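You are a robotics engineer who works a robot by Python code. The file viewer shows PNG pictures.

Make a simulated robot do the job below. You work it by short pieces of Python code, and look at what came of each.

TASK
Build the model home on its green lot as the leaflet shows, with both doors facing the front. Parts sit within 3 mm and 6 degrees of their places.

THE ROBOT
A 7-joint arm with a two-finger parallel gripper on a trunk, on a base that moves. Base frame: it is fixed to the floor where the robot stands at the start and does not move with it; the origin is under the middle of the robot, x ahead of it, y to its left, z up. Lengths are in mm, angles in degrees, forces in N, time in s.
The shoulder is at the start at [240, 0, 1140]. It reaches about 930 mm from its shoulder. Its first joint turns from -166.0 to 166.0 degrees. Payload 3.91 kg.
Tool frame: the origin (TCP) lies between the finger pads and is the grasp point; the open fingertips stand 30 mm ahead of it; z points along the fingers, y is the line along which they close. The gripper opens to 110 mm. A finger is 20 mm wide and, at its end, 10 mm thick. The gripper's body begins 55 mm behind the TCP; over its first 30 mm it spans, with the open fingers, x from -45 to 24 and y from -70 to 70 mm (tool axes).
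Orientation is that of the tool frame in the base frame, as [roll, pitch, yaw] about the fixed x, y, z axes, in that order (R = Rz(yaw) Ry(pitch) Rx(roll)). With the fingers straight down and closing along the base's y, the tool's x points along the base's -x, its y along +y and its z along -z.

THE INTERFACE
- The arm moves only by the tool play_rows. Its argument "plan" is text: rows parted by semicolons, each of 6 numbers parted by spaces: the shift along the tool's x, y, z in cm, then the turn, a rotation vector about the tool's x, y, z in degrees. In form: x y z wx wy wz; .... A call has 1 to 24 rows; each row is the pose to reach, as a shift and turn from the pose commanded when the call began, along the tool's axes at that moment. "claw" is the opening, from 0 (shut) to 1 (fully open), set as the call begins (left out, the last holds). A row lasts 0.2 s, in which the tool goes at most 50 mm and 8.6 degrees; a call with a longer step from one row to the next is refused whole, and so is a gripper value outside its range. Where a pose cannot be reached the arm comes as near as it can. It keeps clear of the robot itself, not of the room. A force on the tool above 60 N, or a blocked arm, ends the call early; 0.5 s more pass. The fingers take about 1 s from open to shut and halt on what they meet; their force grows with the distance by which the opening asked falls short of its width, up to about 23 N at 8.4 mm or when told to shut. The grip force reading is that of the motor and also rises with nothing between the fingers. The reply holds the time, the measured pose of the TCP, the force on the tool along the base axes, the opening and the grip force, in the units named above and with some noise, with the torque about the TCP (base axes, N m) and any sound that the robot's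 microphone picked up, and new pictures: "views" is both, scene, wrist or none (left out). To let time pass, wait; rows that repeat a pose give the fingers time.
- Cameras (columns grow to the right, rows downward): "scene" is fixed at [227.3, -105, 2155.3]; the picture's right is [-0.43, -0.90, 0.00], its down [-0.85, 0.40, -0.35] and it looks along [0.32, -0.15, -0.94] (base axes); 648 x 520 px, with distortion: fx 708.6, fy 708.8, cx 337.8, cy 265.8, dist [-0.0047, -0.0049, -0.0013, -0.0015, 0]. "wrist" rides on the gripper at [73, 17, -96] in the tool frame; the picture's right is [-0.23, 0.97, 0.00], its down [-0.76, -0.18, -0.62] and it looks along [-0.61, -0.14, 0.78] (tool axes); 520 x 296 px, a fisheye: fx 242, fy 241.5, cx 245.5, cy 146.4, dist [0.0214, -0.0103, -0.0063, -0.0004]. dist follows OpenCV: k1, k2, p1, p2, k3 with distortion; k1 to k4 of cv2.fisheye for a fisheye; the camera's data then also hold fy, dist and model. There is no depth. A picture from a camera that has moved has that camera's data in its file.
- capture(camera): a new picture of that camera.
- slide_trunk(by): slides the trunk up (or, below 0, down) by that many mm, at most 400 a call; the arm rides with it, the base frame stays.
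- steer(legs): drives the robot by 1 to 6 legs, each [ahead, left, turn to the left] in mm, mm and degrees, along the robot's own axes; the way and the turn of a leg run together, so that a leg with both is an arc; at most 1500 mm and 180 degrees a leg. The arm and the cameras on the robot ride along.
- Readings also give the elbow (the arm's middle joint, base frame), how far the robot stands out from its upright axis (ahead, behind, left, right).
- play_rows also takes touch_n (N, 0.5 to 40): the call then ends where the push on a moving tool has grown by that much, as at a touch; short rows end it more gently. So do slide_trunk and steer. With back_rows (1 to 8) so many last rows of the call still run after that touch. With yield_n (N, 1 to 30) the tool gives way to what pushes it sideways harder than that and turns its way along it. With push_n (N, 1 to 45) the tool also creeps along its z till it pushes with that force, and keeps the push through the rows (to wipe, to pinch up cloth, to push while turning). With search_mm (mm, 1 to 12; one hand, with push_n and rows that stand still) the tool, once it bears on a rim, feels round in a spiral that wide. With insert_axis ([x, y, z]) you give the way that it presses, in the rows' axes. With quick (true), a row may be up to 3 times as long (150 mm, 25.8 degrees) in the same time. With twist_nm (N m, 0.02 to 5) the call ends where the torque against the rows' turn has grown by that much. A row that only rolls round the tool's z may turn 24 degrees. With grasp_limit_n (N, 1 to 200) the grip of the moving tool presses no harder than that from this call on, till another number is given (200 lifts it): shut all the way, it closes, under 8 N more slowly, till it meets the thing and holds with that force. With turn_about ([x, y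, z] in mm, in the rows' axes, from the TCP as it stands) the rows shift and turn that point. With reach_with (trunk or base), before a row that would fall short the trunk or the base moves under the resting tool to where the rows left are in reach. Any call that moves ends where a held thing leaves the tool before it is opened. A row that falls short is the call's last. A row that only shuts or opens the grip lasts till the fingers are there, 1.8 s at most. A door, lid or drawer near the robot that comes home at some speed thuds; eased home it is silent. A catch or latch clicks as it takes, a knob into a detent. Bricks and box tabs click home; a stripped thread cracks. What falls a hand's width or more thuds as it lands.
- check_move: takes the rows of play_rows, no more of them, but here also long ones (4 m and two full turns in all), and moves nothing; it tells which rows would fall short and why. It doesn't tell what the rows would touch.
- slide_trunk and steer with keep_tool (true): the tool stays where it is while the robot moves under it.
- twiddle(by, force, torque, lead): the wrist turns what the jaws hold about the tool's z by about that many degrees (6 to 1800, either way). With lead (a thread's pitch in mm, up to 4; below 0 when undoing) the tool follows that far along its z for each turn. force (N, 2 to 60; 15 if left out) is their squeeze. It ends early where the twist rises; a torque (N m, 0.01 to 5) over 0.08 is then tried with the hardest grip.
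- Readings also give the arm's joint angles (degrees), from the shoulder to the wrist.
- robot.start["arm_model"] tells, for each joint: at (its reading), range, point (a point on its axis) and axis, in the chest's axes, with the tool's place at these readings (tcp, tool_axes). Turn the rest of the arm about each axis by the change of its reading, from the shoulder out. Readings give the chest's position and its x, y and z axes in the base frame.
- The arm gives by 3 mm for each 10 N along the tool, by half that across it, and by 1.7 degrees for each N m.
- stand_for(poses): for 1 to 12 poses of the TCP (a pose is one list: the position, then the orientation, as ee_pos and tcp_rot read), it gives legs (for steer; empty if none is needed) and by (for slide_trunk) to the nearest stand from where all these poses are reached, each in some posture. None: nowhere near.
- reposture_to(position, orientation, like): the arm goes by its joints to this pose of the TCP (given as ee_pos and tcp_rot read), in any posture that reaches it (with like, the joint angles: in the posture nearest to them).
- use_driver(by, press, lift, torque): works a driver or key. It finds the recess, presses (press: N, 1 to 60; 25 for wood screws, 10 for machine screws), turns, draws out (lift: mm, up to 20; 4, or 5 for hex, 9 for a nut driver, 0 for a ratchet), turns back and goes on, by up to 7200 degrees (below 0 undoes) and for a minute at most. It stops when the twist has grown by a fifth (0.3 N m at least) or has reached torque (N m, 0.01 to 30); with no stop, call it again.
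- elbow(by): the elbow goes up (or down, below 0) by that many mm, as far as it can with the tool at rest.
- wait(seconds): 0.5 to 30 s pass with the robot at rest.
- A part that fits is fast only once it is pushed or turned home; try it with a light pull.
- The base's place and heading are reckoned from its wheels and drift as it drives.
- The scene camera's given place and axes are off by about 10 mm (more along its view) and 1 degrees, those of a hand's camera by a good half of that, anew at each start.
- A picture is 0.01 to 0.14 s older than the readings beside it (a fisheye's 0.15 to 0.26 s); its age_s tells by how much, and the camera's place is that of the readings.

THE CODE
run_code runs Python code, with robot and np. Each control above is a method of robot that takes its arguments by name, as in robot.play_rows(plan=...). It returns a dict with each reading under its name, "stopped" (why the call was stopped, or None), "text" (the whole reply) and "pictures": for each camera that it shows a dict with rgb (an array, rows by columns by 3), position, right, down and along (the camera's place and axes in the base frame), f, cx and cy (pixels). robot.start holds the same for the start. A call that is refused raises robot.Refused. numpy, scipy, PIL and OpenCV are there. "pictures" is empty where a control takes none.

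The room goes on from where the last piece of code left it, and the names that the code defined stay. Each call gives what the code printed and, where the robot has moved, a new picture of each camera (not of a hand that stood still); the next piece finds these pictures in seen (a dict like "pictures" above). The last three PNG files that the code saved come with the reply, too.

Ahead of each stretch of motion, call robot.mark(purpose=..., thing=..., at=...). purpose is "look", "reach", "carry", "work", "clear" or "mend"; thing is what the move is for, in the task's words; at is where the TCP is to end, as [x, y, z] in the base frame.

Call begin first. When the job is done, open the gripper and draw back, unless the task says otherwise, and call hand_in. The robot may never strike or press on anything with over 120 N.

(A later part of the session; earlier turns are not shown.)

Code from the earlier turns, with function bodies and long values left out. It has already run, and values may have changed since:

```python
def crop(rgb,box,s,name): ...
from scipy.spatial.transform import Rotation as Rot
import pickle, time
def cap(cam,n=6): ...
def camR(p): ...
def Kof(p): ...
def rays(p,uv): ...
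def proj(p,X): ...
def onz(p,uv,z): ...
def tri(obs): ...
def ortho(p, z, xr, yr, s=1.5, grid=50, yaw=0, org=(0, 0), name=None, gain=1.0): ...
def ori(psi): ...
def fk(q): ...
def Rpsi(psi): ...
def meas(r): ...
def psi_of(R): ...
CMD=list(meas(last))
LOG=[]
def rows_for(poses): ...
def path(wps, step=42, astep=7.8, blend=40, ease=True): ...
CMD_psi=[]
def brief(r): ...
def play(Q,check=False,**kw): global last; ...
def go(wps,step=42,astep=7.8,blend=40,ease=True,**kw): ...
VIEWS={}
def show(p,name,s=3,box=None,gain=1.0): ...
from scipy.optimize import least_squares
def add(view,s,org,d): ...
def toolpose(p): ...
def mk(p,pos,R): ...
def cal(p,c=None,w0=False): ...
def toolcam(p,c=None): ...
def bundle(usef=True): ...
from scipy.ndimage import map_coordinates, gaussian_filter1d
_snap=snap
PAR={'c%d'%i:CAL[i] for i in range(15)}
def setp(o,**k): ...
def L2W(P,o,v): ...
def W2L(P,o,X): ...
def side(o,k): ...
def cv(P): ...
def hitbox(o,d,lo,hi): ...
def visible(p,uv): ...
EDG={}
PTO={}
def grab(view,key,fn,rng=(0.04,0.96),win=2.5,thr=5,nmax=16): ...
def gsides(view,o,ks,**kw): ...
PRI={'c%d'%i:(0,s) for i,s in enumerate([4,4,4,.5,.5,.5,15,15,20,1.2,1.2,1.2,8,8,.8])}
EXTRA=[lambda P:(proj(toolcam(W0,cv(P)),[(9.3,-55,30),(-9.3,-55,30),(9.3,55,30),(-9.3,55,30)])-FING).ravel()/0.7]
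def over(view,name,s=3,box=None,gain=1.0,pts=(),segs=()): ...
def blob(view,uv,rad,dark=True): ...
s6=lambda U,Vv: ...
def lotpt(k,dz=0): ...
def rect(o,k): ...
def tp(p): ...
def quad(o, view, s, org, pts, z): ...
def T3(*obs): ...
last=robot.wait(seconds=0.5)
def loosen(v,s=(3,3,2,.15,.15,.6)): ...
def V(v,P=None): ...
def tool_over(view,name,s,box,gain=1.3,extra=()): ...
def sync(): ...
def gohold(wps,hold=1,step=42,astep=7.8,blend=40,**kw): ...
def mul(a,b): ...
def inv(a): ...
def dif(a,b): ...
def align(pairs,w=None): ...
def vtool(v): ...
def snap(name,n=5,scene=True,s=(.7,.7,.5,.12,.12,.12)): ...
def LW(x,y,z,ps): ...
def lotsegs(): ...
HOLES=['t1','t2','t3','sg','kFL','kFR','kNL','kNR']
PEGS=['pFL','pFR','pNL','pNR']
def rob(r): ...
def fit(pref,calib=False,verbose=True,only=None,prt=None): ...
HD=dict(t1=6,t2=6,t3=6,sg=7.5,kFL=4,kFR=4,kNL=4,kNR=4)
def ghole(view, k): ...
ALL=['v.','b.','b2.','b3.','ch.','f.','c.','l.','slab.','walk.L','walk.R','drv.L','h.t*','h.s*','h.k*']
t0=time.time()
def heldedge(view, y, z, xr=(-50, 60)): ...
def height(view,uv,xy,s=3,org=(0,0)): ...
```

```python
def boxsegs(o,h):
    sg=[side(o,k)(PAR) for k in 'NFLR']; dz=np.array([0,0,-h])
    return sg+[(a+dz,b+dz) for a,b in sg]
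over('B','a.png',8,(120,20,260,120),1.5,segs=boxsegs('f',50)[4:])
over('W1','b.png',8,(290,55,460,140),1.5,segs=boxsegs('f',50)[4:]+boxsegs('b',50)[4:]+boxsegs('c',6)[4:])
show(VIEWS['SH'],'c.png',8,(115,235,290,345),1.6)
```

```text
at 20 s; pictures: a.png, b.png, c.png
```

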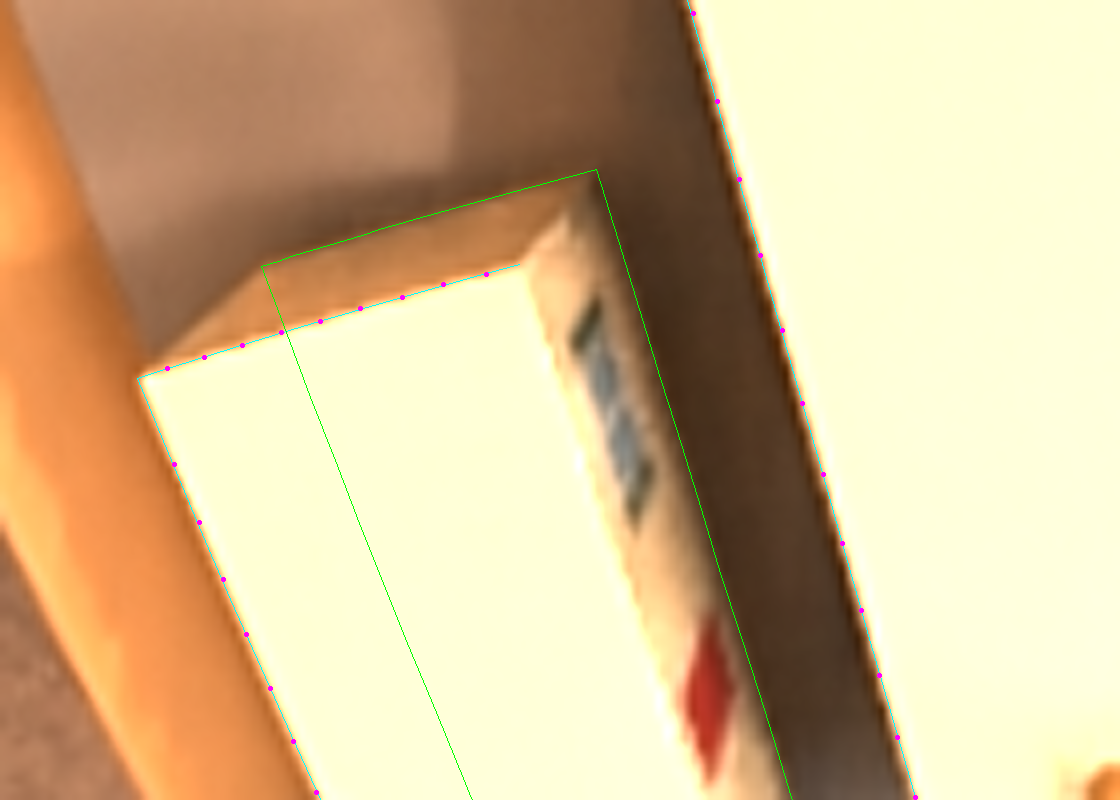

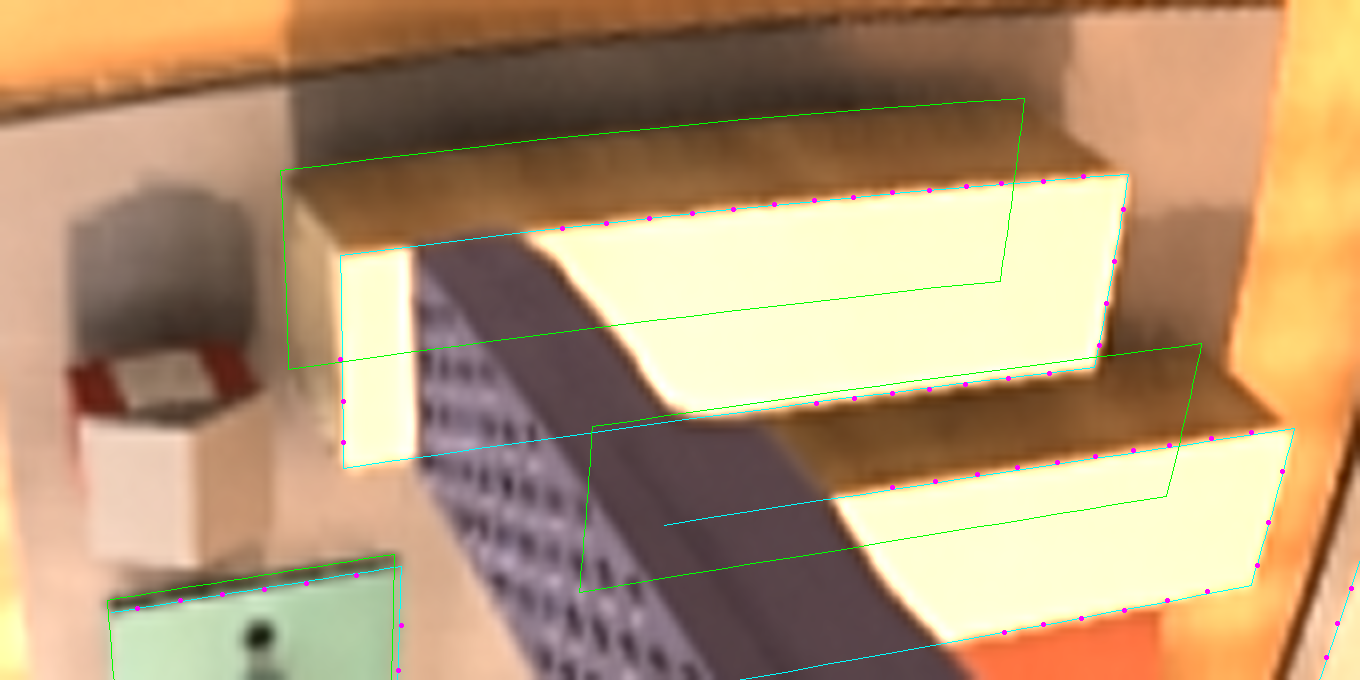

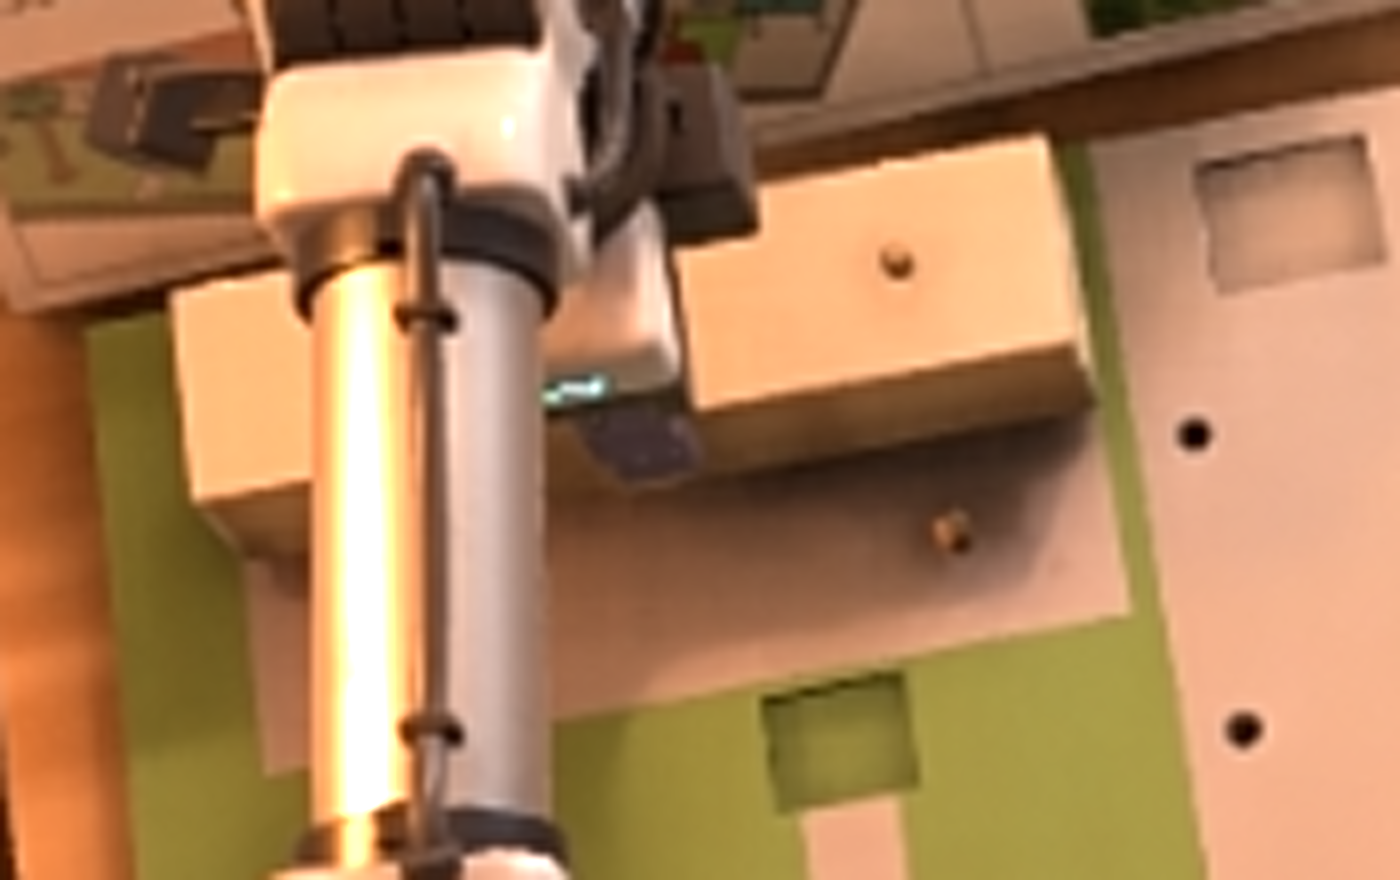

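```python
def play(Q,check=False,**kw):
    global last
    Q=np.array(Q,float); poses=[(q[:3],Rpsi(q[3])) for q in Q]
    assert len(poses)<=24,len(poses)
    plan=rows_for(poses)
    if check: print(len(Q),robot.check_move(plan=plan)['text']); return
    p0=CMD[0].copy()
    r=robot.play_rows(plan=plan,**kw); last=r
    if r['stopped'] or any(k in kw for k in('push_n','yield_n')):
        m=(meas(r)[0]+toolpose(robot.capture(camera='wrist')['pictures']['wrist'])[0])/2
        if r['stopped'] and "row's line" in r['stopped']:
            pts=np.r_[[np.r_[p0,Q[0][3]]],Q]; dn=np.concatenate([np.linspace(a,b,200) for a,b in zip(pts[:-1],pts[1:])]); q=dn[np.linalg.norm(dn[:,:3]-m,axis=1).argmin()]
            CMD[:]=[q[:3],Rpsi(q[3])]
        else: CMD[:]=[m,meas(r)[1]]
    else: CMD[:]=[np.array(poses[-1][0],float),poses[-1][1]]
    CMD_psi[:]=[Q[-1][3]]; LOG.append((CMD[0].copy(),r)); brief(r); return r
q=LW(90.6,35.6,866.6,-89.85); CMD[:]=[np.array(q[:3]),Rpsi(q[3])]; VIEWS['H']['tp']=tuple(CMD)
robot.mark(purpose="work",thing="back wall block",at=list(LW(90.6,35.6,865,0)[:3]))
r=play([LW(90.6,35.6,z,-89.85) for z in (864.5,862.5)])
H2=snap('H2')
print(heldedge('H2',-28,15),heldedge('H2',28,15))
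```

```text
t 20.1 pos [773.3, -40.8, 866.1] psi -104.6 rot [-180.0, -0.1, 75.4] F [-1.1, -0.1, 5.1] T [-0.06, -0.16, 0.06] w 55.7 gf 23.1 stop None
   cmd [773.01 -39.89 862.5 ] q [-79.4, 82.1, 91.8, 85.9, -82.2, -87.7, 84.9] elbow [422.3, 44.5, 1089.9] chest [149.9, -243.8, 1141.2]
   >> joints allow a turn about the tool's z of: [80.0, -270.0]
H2 meas-cmd [ 0.29 -0.91  3.6   0.1  -0.03 -0.24] pic-cmd [-1.47 -0.73  4.13  0.08  0.03 -0.24]
(np.float64(-28.35201019631535), np.float64(0.1645901121272285)) (np.float64(27.91320399507755), np.float64(0.127988131872926))
at 20 s; pictures: scene, wrist
```

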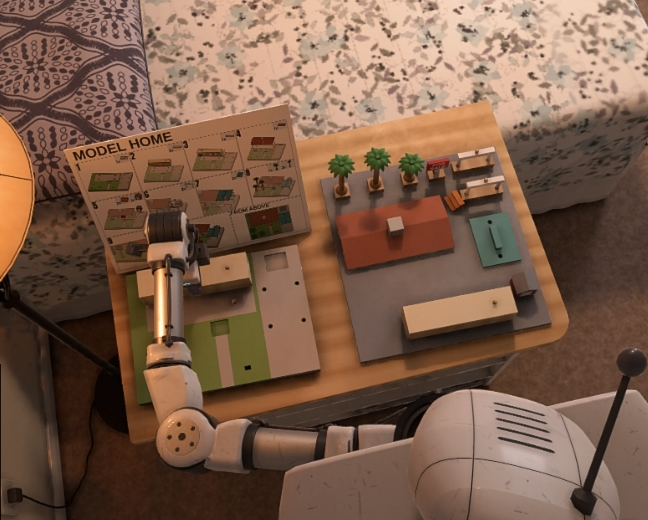

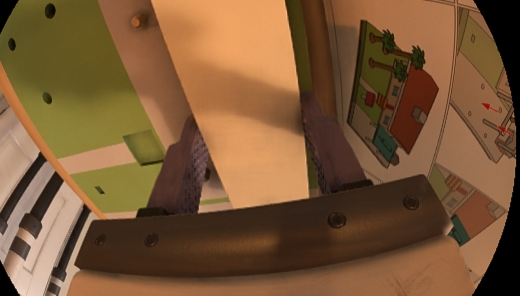

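```python
robot.mark(purpose="clear",thing="back wall block",at=list(LW(90.6,35.6,920,0)[:3]))
play([LW(90.6,35.6,866,-89.85)],claw=74/110)
fx,fy,fa=PAR['f.x'],PAR['f.y'],PAR['f.a']
wp=[LW(90.6,35.6,925,-89.85),(600,-330,925,-104.3),(fx,fy,885,fa-89.85)]
go(wp,blend=[30,80],check=True)
robot.mark(purpose="reach",thing="front wall block",at=[fx,fy,857])
gohold(wp,blend=[30,80])
I_=snap('I')
over('I','a.png',segs=boxsegs('f',50)[:4]); over('SI','b.png',6,(115,235,335,415),1.4,segs=lotsegs())
```

```text
t 20.9 pos [773.6, -40.7, 865.2] psi -104.6 rot [-180.0, -0.1, 75.4] F [-0.8, 0.2, -0.1] T [0.02, 0.02, 0.03] w 73.6 gf 0.1 stop None
   cmd [773.01 -39.89 866.  ] q [-79.4, 82.0, 91.8, 85.9, -82.1, -87.7, 84.9] elbow [421.6, 49.8, 1090.0] chest [150.2, -243.8, 1141.0]
   >> joints allow a turn about the tool's z of: [80.0, -270.0]
16 every row is in reach
t 24.5 pos [481.6, -490.6, 882.9] psi -104.0 rot [179.9, -0.4, 76.0] F [-0.6, 0.7, -0.2] T [0.03, -0.02, 0.02] w 73.6 gf 0.0 stop None
   cmd [ 481.74 -489.13  885.  ] q [-38.6, 79.0, 95.6, 137.2, -78.4, -94.7, -7.7] elbow [581.1, -145.0, 1069.2] chest [150.3, -243.8, 1141.0]
   >> joints allow a turn about the tool's z of: [180.0, -170.0]
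I meas-cmd [-0.14 -1.47 -2.1   0.36 -0.19  0.2 ] pic-cmd [-1.61 -1.5  -2.36  0.39 -0.19  0.31]
at 25 s; pictures: scene, wrist, a.png, b.png
```

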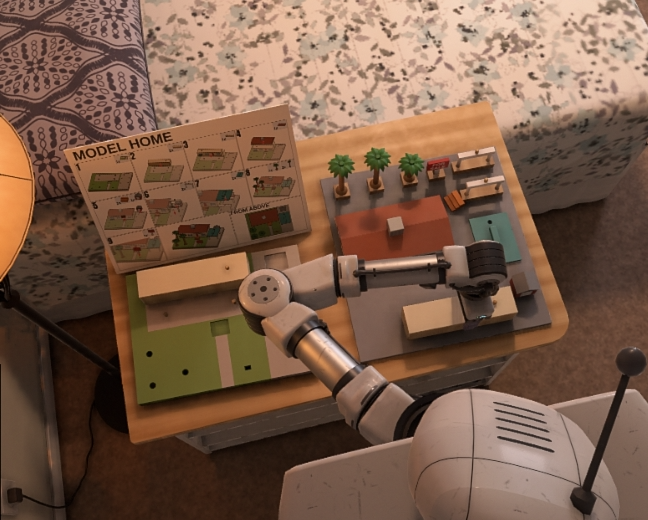

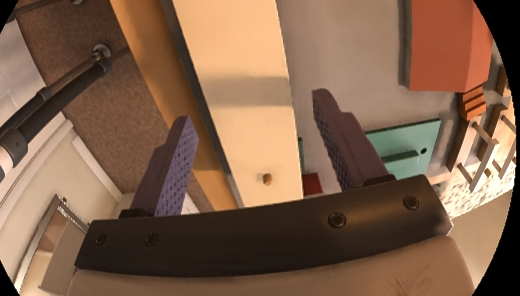

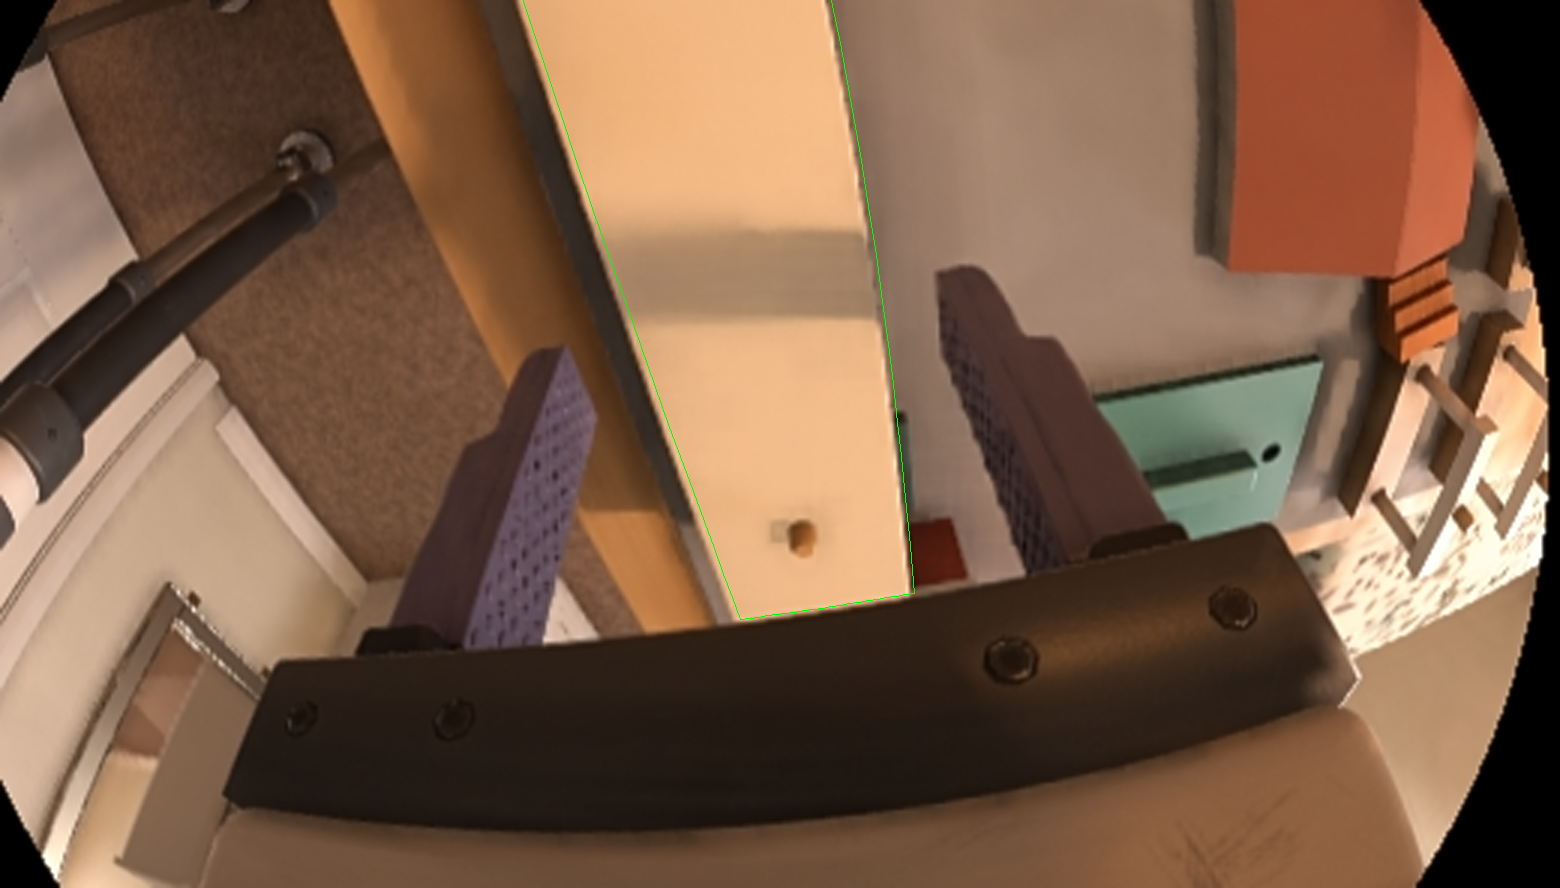

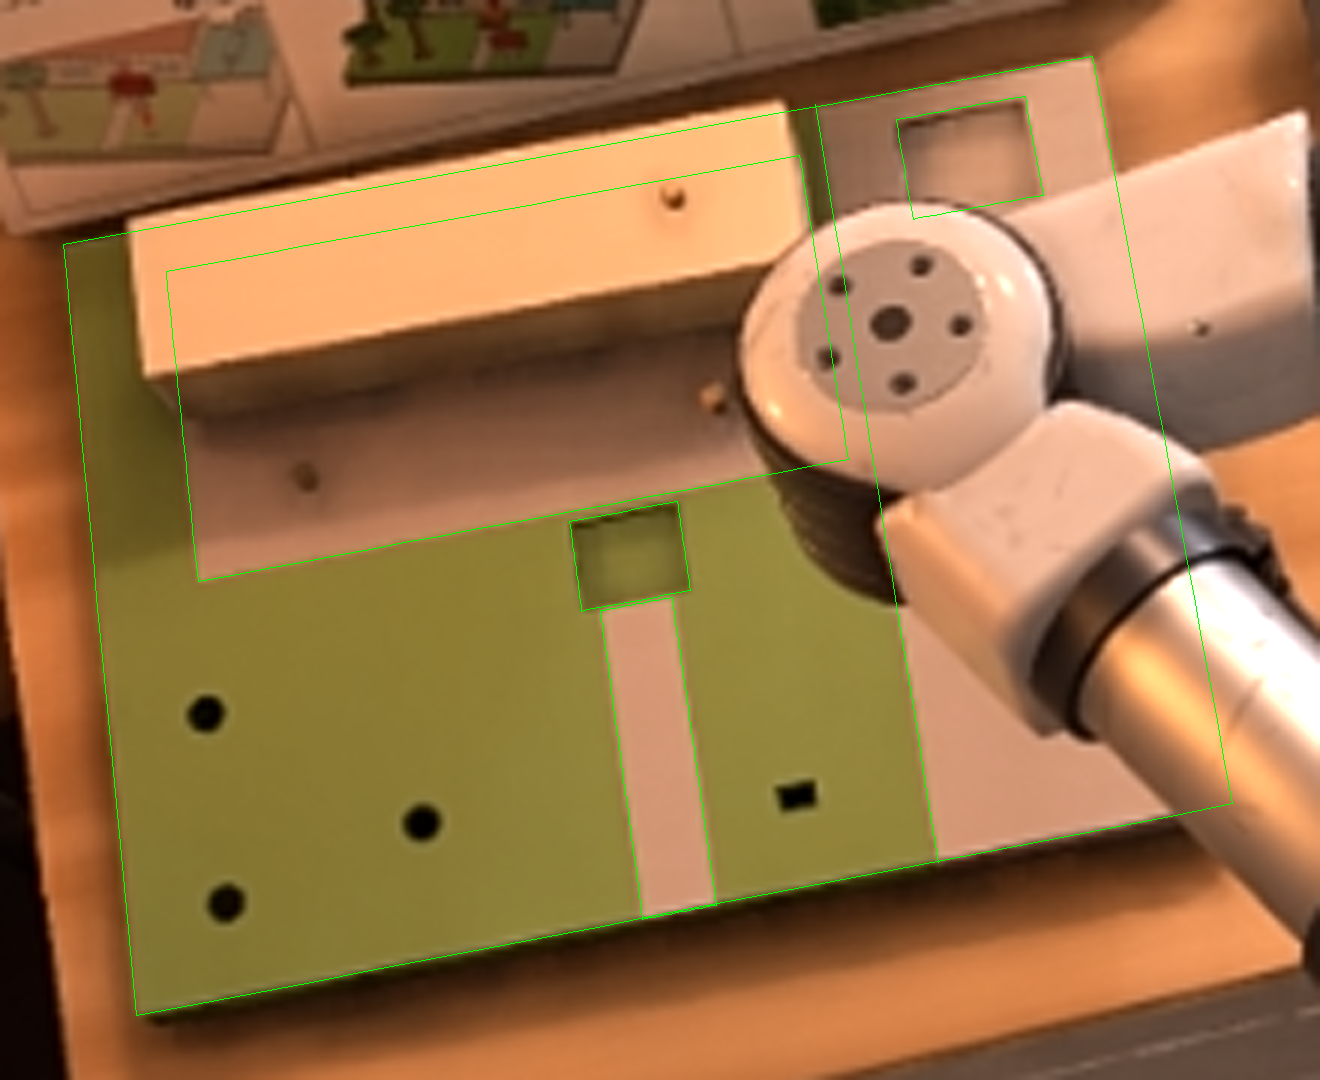

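```python
def avgpose(ps,w=None):
    w=np.ones(len(ps)) if w is None else np.array(w,float)
    return np.average([p[0] for p in ps],0,w), Rot.concatenate([p[1] for p in ps]).mean(w)
def snap(name,n=5,scene=True,s=(.8,.8,.6,.12,.12,.12),wc=0.7):
    p=_snap(name,n,scene); p['w']=last['gripper_width']; c=(CMD[0].copy(),CMD[1]); p['tp']=avgpose([c,p['tcp'],toolpose(p)],[wc,1,1]); loosen(name,s)
    print(name,'meas-cmd',dif(p['tcp'],c),'pic-cmd',dif(toolpose(p),c)); return p
I_['tp']=avgpose([I_['cmd'],I_['tcp'],toolpose(I_)],[.3,1,1]); loosen('I',(.8,.8,.6,.12,.12,.12))
setp('bp',x=LW(90.3,36,0,0)[0],y=LW(90.3,36,0,0)[1],a=PAR['l.a'],z=851.3,L=220,W=56); PRI['bp.z']=(851.3,.4); PRI['bp.L']=(220.1,.1); PRI['bp.W']=(56.2,.1)
ALL.append('bp.')
for it in range(2):
    gsides('I','f','NF',win=3); gsides('I','c','LF',win=3); gsides('SI','bp','LF'); gsides('SI','bp','N',rng=(.04,.85)); gsides('SI','bp','R',rng=(.45,.95)); gsides('SH2','bp','LR')
    fit(ALL,True,it==1,prt=['v.I','f.','bp.','c0','c1','c2','c3','c4','c5'])
print('tcp in block',W2L(PAR,'f',vtool('I')[0]),psi_of(vtool('I')[1])-PAR['f.a'],vtool('I')[1].as_euler('xyz',degrees=True))
print('back block on lot',W2L(PAR,'l',L2W(PAR,'bp',(0,0,0))),PAR['bp.a']-PAR['l.a'])
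def circ(c,r,n=16): return [(np.array(c)+[r*np.cos(a),r*np.sin(a),0],np.array(c)+[r*np.cos(a+2*np.pi/n),r*np.sin(a+2*np.pi/n),0]) for a in np.arange(n)*2*np.pi/n]
over('I','a.png',6,(210,100,450,230),segs=circ(L2W(PAR,'f',(0,-70,0)),4)+circ(L2W(PAR,'f',(0,-70,8)),3)+boxsegs('f',50)[:4])
```

```text
f.x=481.58(0.44), f.y=-488.90(0.50), f.a=-14.36(0.11), f.z=835.23(0.64), f.L=220.12(0.34), f.W=56.11(0.15), v.I0=1.61(0.41), v.I1=0.39(0.55), v.I2=0.16(0.42), v.I3=0.03(0.11), v.I4=-0.02(0.11), v.I5=0.00(0.09), bp.x=772.00(0.75), bp.y=-41.65(0.59), bp.a=-14.63(0.16), bp.z=851.50(0.40), bp.L=220.18(0.10), bp.W=56.20(0.09), c0=0.33(0.40), c1=-2.52(0.32), c2=2.49(0.51), c3=0.59(0.07), c4=0.02(0.09), c5=-0.06(0.09), c10=-0.18(0.17), c11=-0.10(0.09), c12=-2.63(1.00), c13=-1.79(1.17), c14=-0.06(0.10)
bad: {('SH2', 'bpR'): 0.84} rms 0.16 n 125
tcp in block [ 1.25 -0.85 47.99] -89.61058690058968 [179.91  -0.39  76.03]
back block on lot [90.26 34.69 50.69] -0.05729808342869269
at 25 s; pictures: a.png
```

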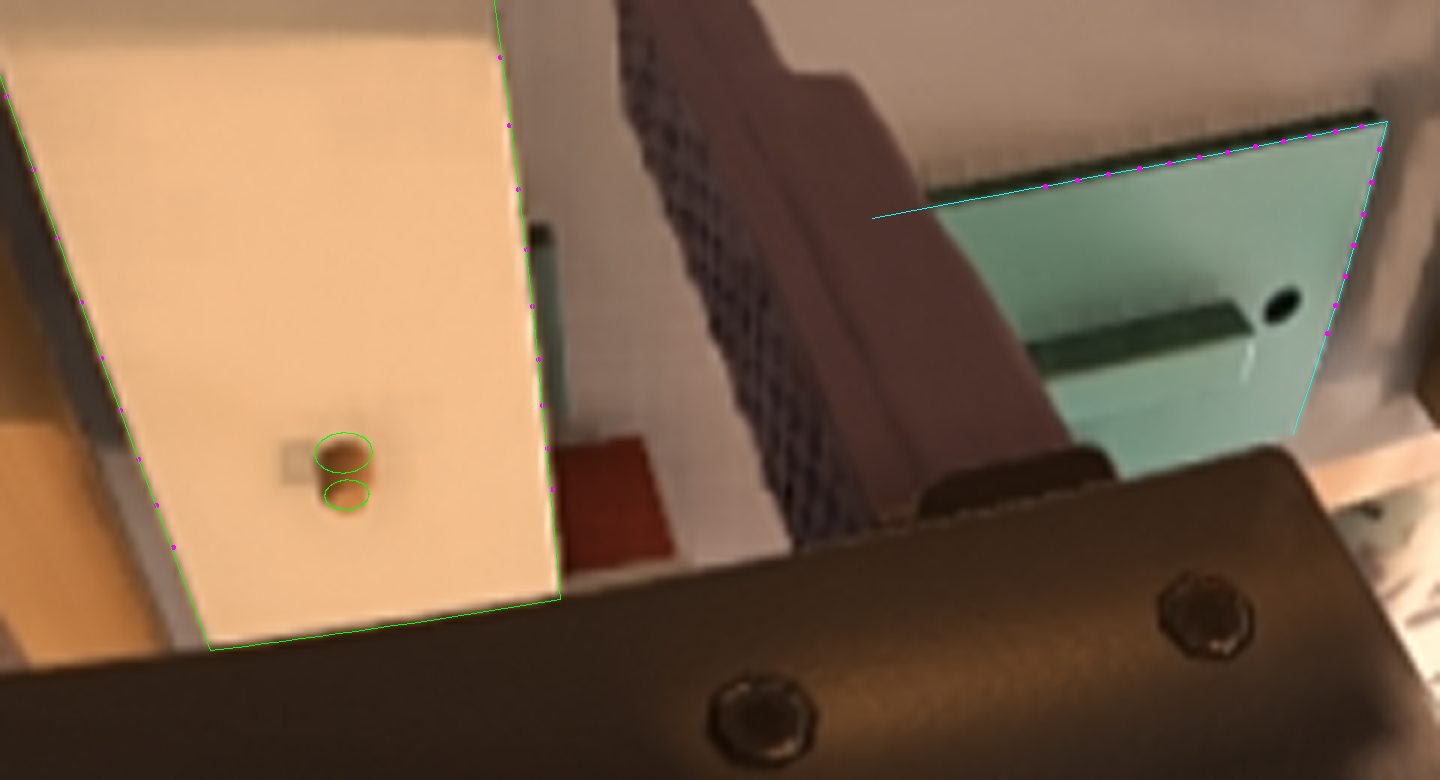

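```python
EDG.pop(('SH2','bpR')); EDG.pop(('SI','bpR'),None)
CMD[:]=vtool('I')
def OW(o,x,y,z,ps):
    g=L2W(PAR,o,(x,y,0)); return (g[0],g[1],z,PAR[o+'.a']+ps)
q=OW('f',0.2,-0.3,858.3,-89.85)
go([q],step=14,claw=66/110)
play([q],claw=0)
J=snap('J')
for z in (22,23,24): print(z,heldedge('J',-28,z),heldedge('J',28,z))
gsides('J','c','LF',win=3); fit(['v.J'])
print('tcp in block',W2L(PAR,'f',vtool('J')[0]))
over('J','a.png',segs=circ(L2W(PAR,'f',(0,-70,0)),4)+circ(L2W(PAR,'f',(0,-70,8)),3)+boxsegs('f',50)[:4])
```

```text
t 25.5 pos [481.6, -489.5, 856.8] psi -104.5 rot [-179.9, 0.2, 75.5] F [1.3, -0.5, -0.2] T [-0.01, -0.01, 0.0] w 65.6 gf 0.1 stop None
   cmd [ 481.7  -489.24  858.3 ] q [-39.6, 77.2, 99.6, 136.6, -74.3, -92.7, -6.2] elbow [572.4, -141.8, 1057.0] chest [150.3, -243.7, 1141.0]
   >> joints allow a turn about the tool's z of: [180.0, -170.0]
t 26.7 pos [481.3, -489.3, 856.9] psi -104.5 rot [-179.8, 0.2, 75.5] F [0.5, 0.4, 1.0] T [0.25, 0.01, 0.06] w 55.4 gf 23.2 stop None
   cmd [ 481.7  -489.24  858.3 ] q [-39.6, 77.2, 99.6, 136.6, -74.3, -92.7, -6.2] elbow [575.4, -141.5, 1053.5] chest [150.3, -243.7, 1141.0]
   >> mean force: [0.13, -0.01, 0.13]
   >> joints allow a turn about the tool's z of: [180.0, -170.0]
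J meas-cmd [-0.4  -0.06 -1.4  -0.14  0.24 -0.29] pic-cmd [-1.95 -0.57  0.06 -0.19  0.06 -0.15]
22 (np.float64(-27.80527823794614), np.float64(-0.16926973034161893)) (np.float64(27.74742585504713), np.float64(-0.1225202926022843))
23 (np.float64(-28.178950192170205), np.float64(-0.16351231550631234)) (np.float64(27.84712507386595), np.float64(-0.09720356544345873))
24 (np.float64(-28.54897474349951), np.float64(-0.16141582288109116)) (np.float64(27.959296560095343), np.float64(-0.0994325885690341))
v.J0=-0.48(0.56), v.J1=-0.52(0.58), v.J2=0.11(0.47), v.J3=-0.02(0.11), v.J4=0.01(0.11), v.J5=-0.05(0.11)
bad: {} rms 0.09 n 2
tcp in block [-0.92 -1.36 22.68]
at 27 s; pictures: scene, wrist, a.png
```

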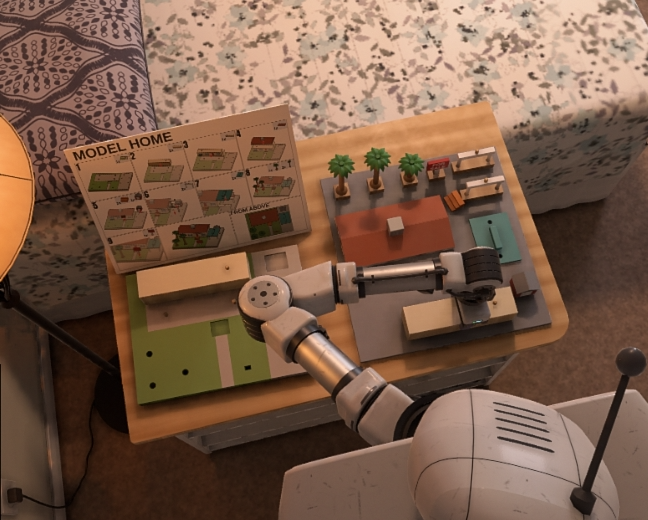

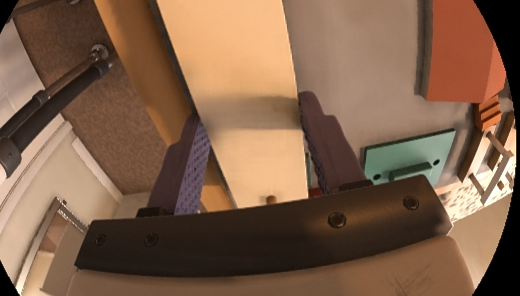

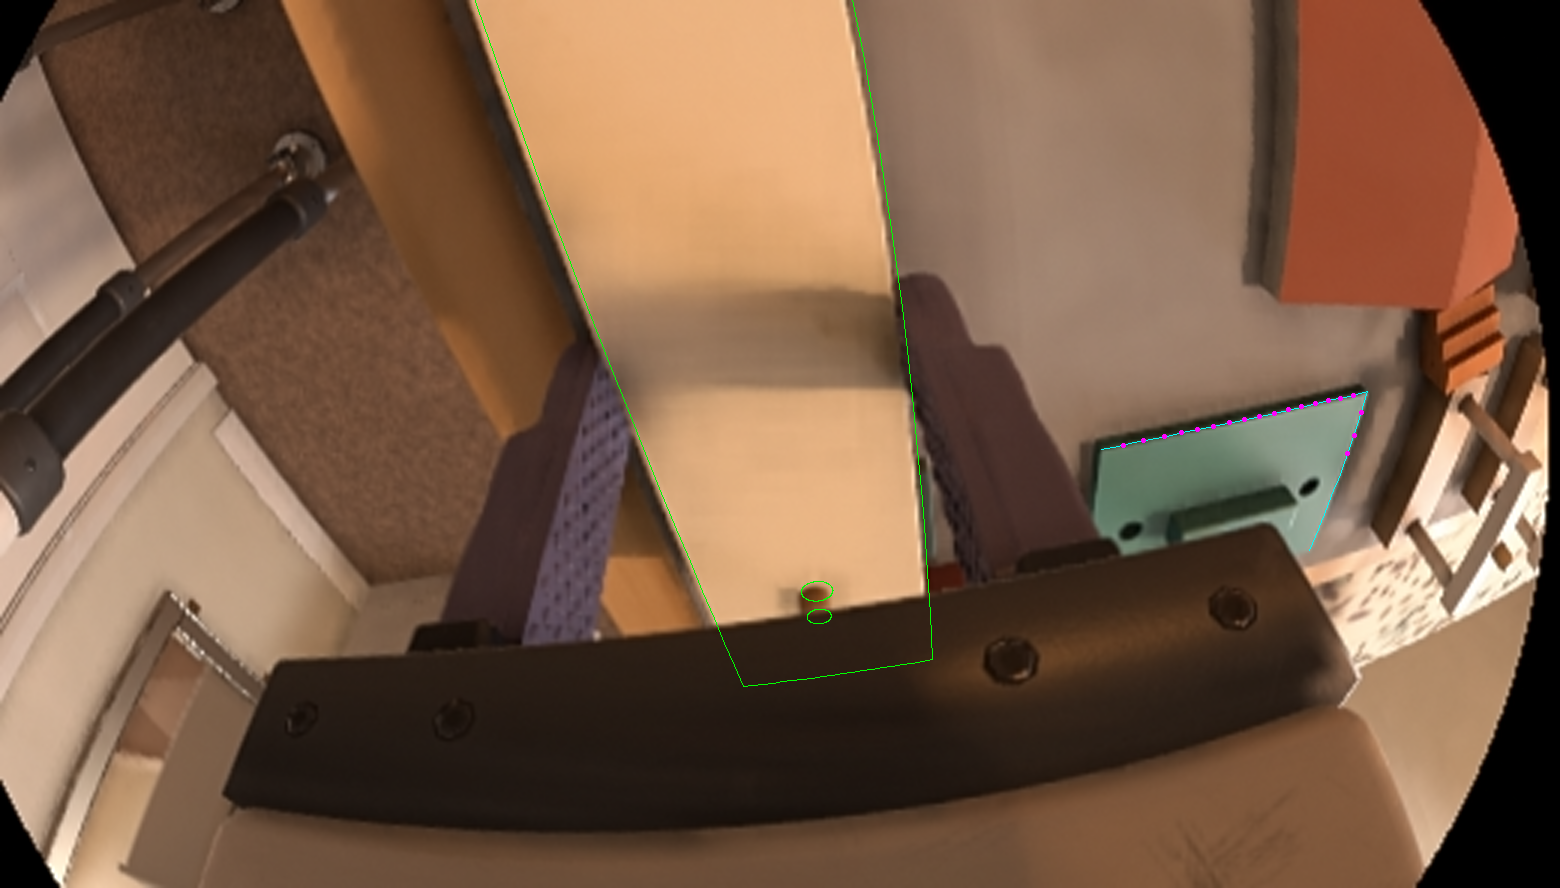

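```python
robot.mark(purpose="carry",thing="front wall block",at=list(LW(34,36,882,0)[:3]))
go([OW('f',0.2,-0.3,925,-89.85)],step=25)
K=snap('K',scene=False); e=heldedge('K',-28,23),heldedge('K',28,23); print(e)
if abs(e[0][0]+28.2)<.6 and abs(e[0][1])<.7 and last['gripper_width']>54:
    wp=[LW(-15,-210,955,0),LW(5,36,925,89.9)]
    Q=path(wp,astep=8.4,blend=200); print(len(Q))
    txt=robot.check_move(plan=rows_for([(q[:3],Rpsi(q[3])) for q in Q]))['text']; print(txt)
    if 'every row' in txt:
        play(Q)
        last=robot.wait(seconds=0.5)
        L_=snap('L'); print(heldedge('L',-28,23),heldedge('L',28,23))
        over('L','a.png',gain=1.3,segs=lotsegs()+boxsegs('bp',50)[:4],pts=[lotpt(k)(PAR) for k in HOLES+PEGS])
```

```text
t 27.9 pos [479.7, -488.9, 925.7] psi -104.5 rot [-179.9, 0.2, 75.5] F [0.0, 0.6, -2.5] T [0.02, -0.01, 0.02] w 55.4 gf 22.9 stop None
   cmd [ 481.7  -489.24  925.  ] q [-38.4, 80.7, 88.3, 138.3, -85.0, -97.9, -7.9] elbow [585.5, -142.5, 1083.7] chest [150.4, -243.8, 1140.9]
   >> joints allow a turn about the tool's z of: [180.0, -160.0]
K meas-cmd [-2.    0.34  0.7  -0.17  0.15 -0.29] pic-cmd [-1.33 -0.21  0.51 -0.26  0.01 -0.12]
((np.float64(-27.941005311343925), np.float64(-0.30797863615922344)), (np.float64(27.873495450740254), np.float64(-0.13990187151098302)))
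24
every row is in reach
t 33.0 pos [691.4, -18.6, 921.4] psi 75.1 rot [179.8, -0.2, -104.9] F [1.0, 0.2, -1.2] T [-0.01, -0.01, 0.0] w 55.4 gf 23.1 stop None
   cmd [689.82 -18.93 925.  ] q [-92.8, 83.0, 86.0, 102.0, -84.2, -95.5, -96.6] elbow [343.7, 81.8, 1099.8] chest [151.1, -243.0, 1138.4]
   >> joints allow a turn about the tool's z of: [260.0, -80.0]
L meas-cmd [ 1.58 -0.07 -3.6  -0.05  0.22 -0.33] pic-cmd [ 1.27  0.2  -2.26 -0.06  0.14 -0.37]
(np.float64(-28.287535057436237), np.float64(-0.1657525860983959)) (np.float64(27.74281740023686), np.float64(-0.2556087792665575))
at 34 s; pictures: scene, wrist, a.png
```

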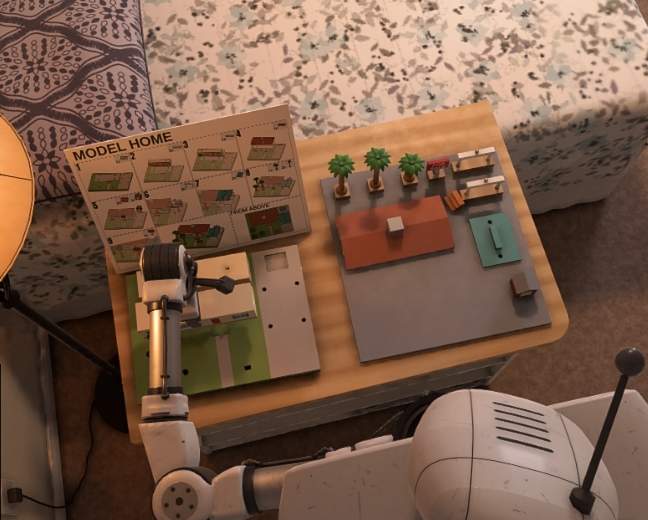

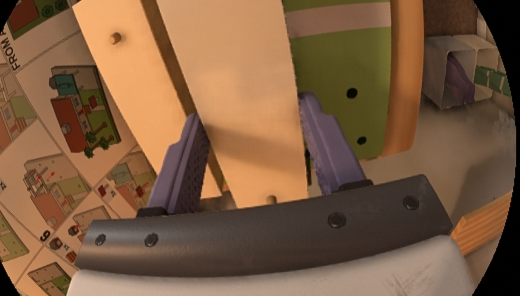

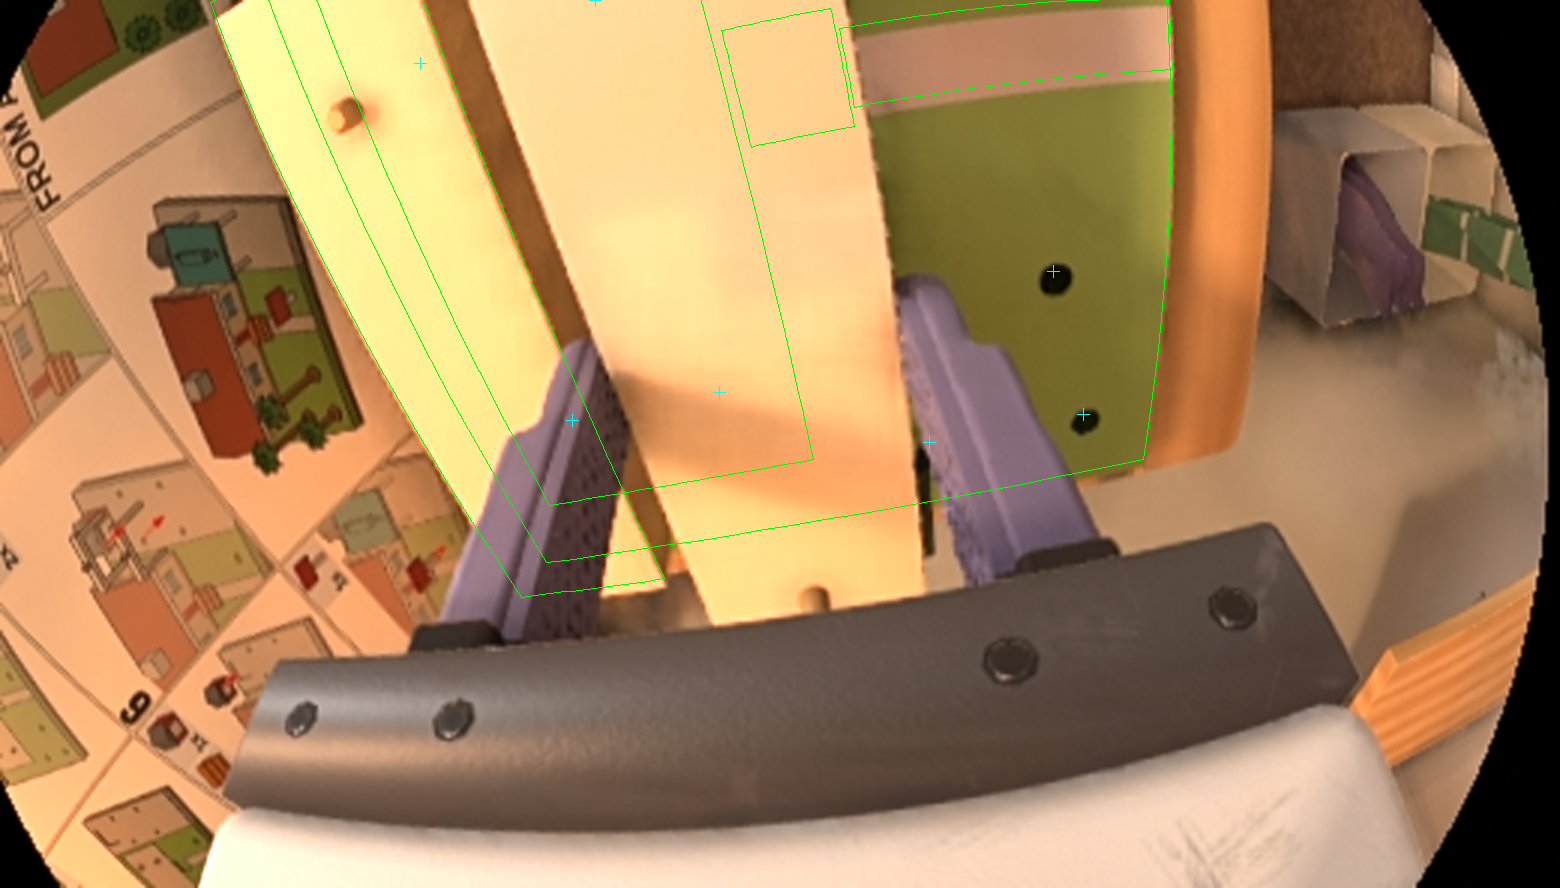

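```python
for it in range(2):
    for k in ('t1','t2'): ghole('L',k)
    gsides('L','l','N',thr=3,rng=(.56,.97))
    for k in 'LR': grab('L','walk'+k,rect('walk',k),rng=(.05,.85),thr=3,win=5-2.5*it)
    gsides('L','bp','NF',rng=(.05,.85)); gsides('L','bp','L',rng=(.03,.4),win=4-2*it)
    fit(ALL,True,it==1,prt=['v.','l.','bp.','c0','c1','c2','c3','c4','c5'])
print('tcp on lot',W2L(PAR,'l',vtool('L')[0]),psi_of(vtool('L')[1])-PAR['l.a'],vtool('L')[1].as_euler('xyz',degrees=True))
print('back block on lot',W2L(PAR,'l',L2W(PAR,'bp',(0,0,0))),PAR['bp.a']-PAR['l.a'])
print('tcp in block',W2L(PAR,'f',vtool('J')[0]),W2L(PAR,'f',vtool('I')[0]),EXTRA[0](PAR)*.7)
over('L','a.png',gain=1.1,segs=circ(L2W(PAR,'bp',(0,-70,0)),3.5)+circ(L2W(PAR,'bp',(0,-70,8)),3.5)+boxsegs('bp',50)[:4])
tool_over('L','b.png',16,(245,180,305,215),1.2,extra=circ((-70,-.2,23),3.5)+circ((-70,-.2,15),3.5))
over('I','c.png',16,(240,160,300,195),segs=circ(L2W(PAR,'f',(0,-70,0)),3.5)+circ(L2W(PAR,'f',(0,-70,8)),3.5))
```

```text
L t1 off [-0.76  3.43] dia 12.6
L t2 off [-0.87  4.05] dia 12.5
L t1 off [-0.15 -0.05] dia 12.6
L t2 off [-0.05  0.  ] dia 12.5
l.x=676.45(0.48), l.y=-50.87(0.46), l.a=-14.55(0.09), l.z=800.89(0.56), l.L=360.51(0.55), l.W=270.29(0.48), v.W10=-0.38(0.81), v.W11=0.02(0.75), v.W12=0.04(0.63), v.W13=0.03(0.10), v.W14=-0.01(0.10), v.W15=0.03(0.09), v.A0=-0.27(0.67), v.A1=0.42(0.67), v.A2=-0.26(0.57), v.A3=0.03(0.12), v.A4=0.08(0.12), v.A5=-0.03(0.10), v.B0=0.17(0.48), v.B1=-0.50(0.45), v.B2=-0.03(0.41), v.B3=-0.08(0.11), v.B4=-0.08(0.12), v.B5=0.04(0.07), v.C0=0.38(0.42), v.C1=0.54(0.38), v.C2=0.33(0.31), v.C3=0.04(0.14), v.C4=-0.04(0.12), v.C5=-0.06(0.09), v.D0=0.13(0.38), v.D1=0.93(0.36), v.D2=-0.16(0.30), v.D3=0.01(0.14), v.D4=-0.01(0.11), v.D5=-0.02(0.08), v.E0=-0.51(0.42), v.E1=-0.28(0.36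), v.E2=-0.33(0.30), v.E3=-0.02(0.11), v.E4=-0.04(0.11), v.E5=0.16(0.07), v.F0=-0.22(0.50), v.F1=0.04(0.49), v.F2=0.35(0.38), v.F3=-0.03(0.10), v.F4=0.05(0.11), v.F5=0.00(0.09), v.G0=0.16(0.58), v.G1=0.30(0.51), v.G2=-0.00(0.44), v.G3=-0.03(0.11), v.G4=0.01(0.10), v.G5=-0.06(0.10), v.H0=-0.00(0.70), v.H1=-0.00(0.70), v.H2=0.00(0.50), v.H3=0.00(0.12), v.H4=-0.00(0.12), v.H5=-0.00(0.12), v.H20=-0.00(0.70), v.H21=0.00(0.70), v.H22=-0.00(0.50), v.H23=-0.00(0.12), v.H24=0.00(0.12), v.H25=-0.00(0.12), v.I0=1.49(0.40), v.I1=0.54(0.53), v.I2=0.09(0.40), v.I3=0.05(0.11), v.I4=-0.01(0.11), v.I5=0.02(0.09), bp.x=773.24(0.56), bp.y=-39.32(0.58), bp.a=-14.65(0.14), bp.z=851.42(0.37), bp.L=220.10(0.10), bp.W=56.21(0.09), v.J0=-0.53(0.61), v.J1=-0.38(0.63), v.J2=-0.01(0.51), v.J3=-0.00(0.11), v.J4=0.03(0.11), v.J5=-0.04(0.11), v.K0=0.00(0.80), v.K1=0.00(0.80), v.K2=0.00(0.60), v.K3=-0.00(0.12), v.K4=0.00(0.12), v.K5=0.00(0.12), v.L0=-0.16(0.59), v.L1=-1.12(0.57), v.L2=-0.70(0.37), v.L3=-0.07(0.11), v.L4=-0.01(0.11), v.L5=-0.06(0.09), c0=0.81(0.33), c1=-2.59(0.29), c2=1.83(0.44), c3=0.54(0.07), c4=0.04(0.08), c5=-0.02(0.09), c10=-0.27(0.17), c11=-0.02(0.08), c12=-2.96(0.94), c13=-2.44(1.13), c14=0.03(0.10)
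bad: {} rms 0.15 n 132
tcp on lot [  6.06  33.46 121.24] 89.55220123364333 [ 179.91   -0.14 -104.99]
back block on lot [90.79 35.49 50.54] -0.1056272397239777
tcp in block [-0.82 -1.38 22.31] [ 1.29 -0.86 47.67] [ 0.16  0.38  0.52  0.14 -0.06  0.81 -0.52 -0.16]
at 34 s; pictures: a.png, b.png, c.png
```

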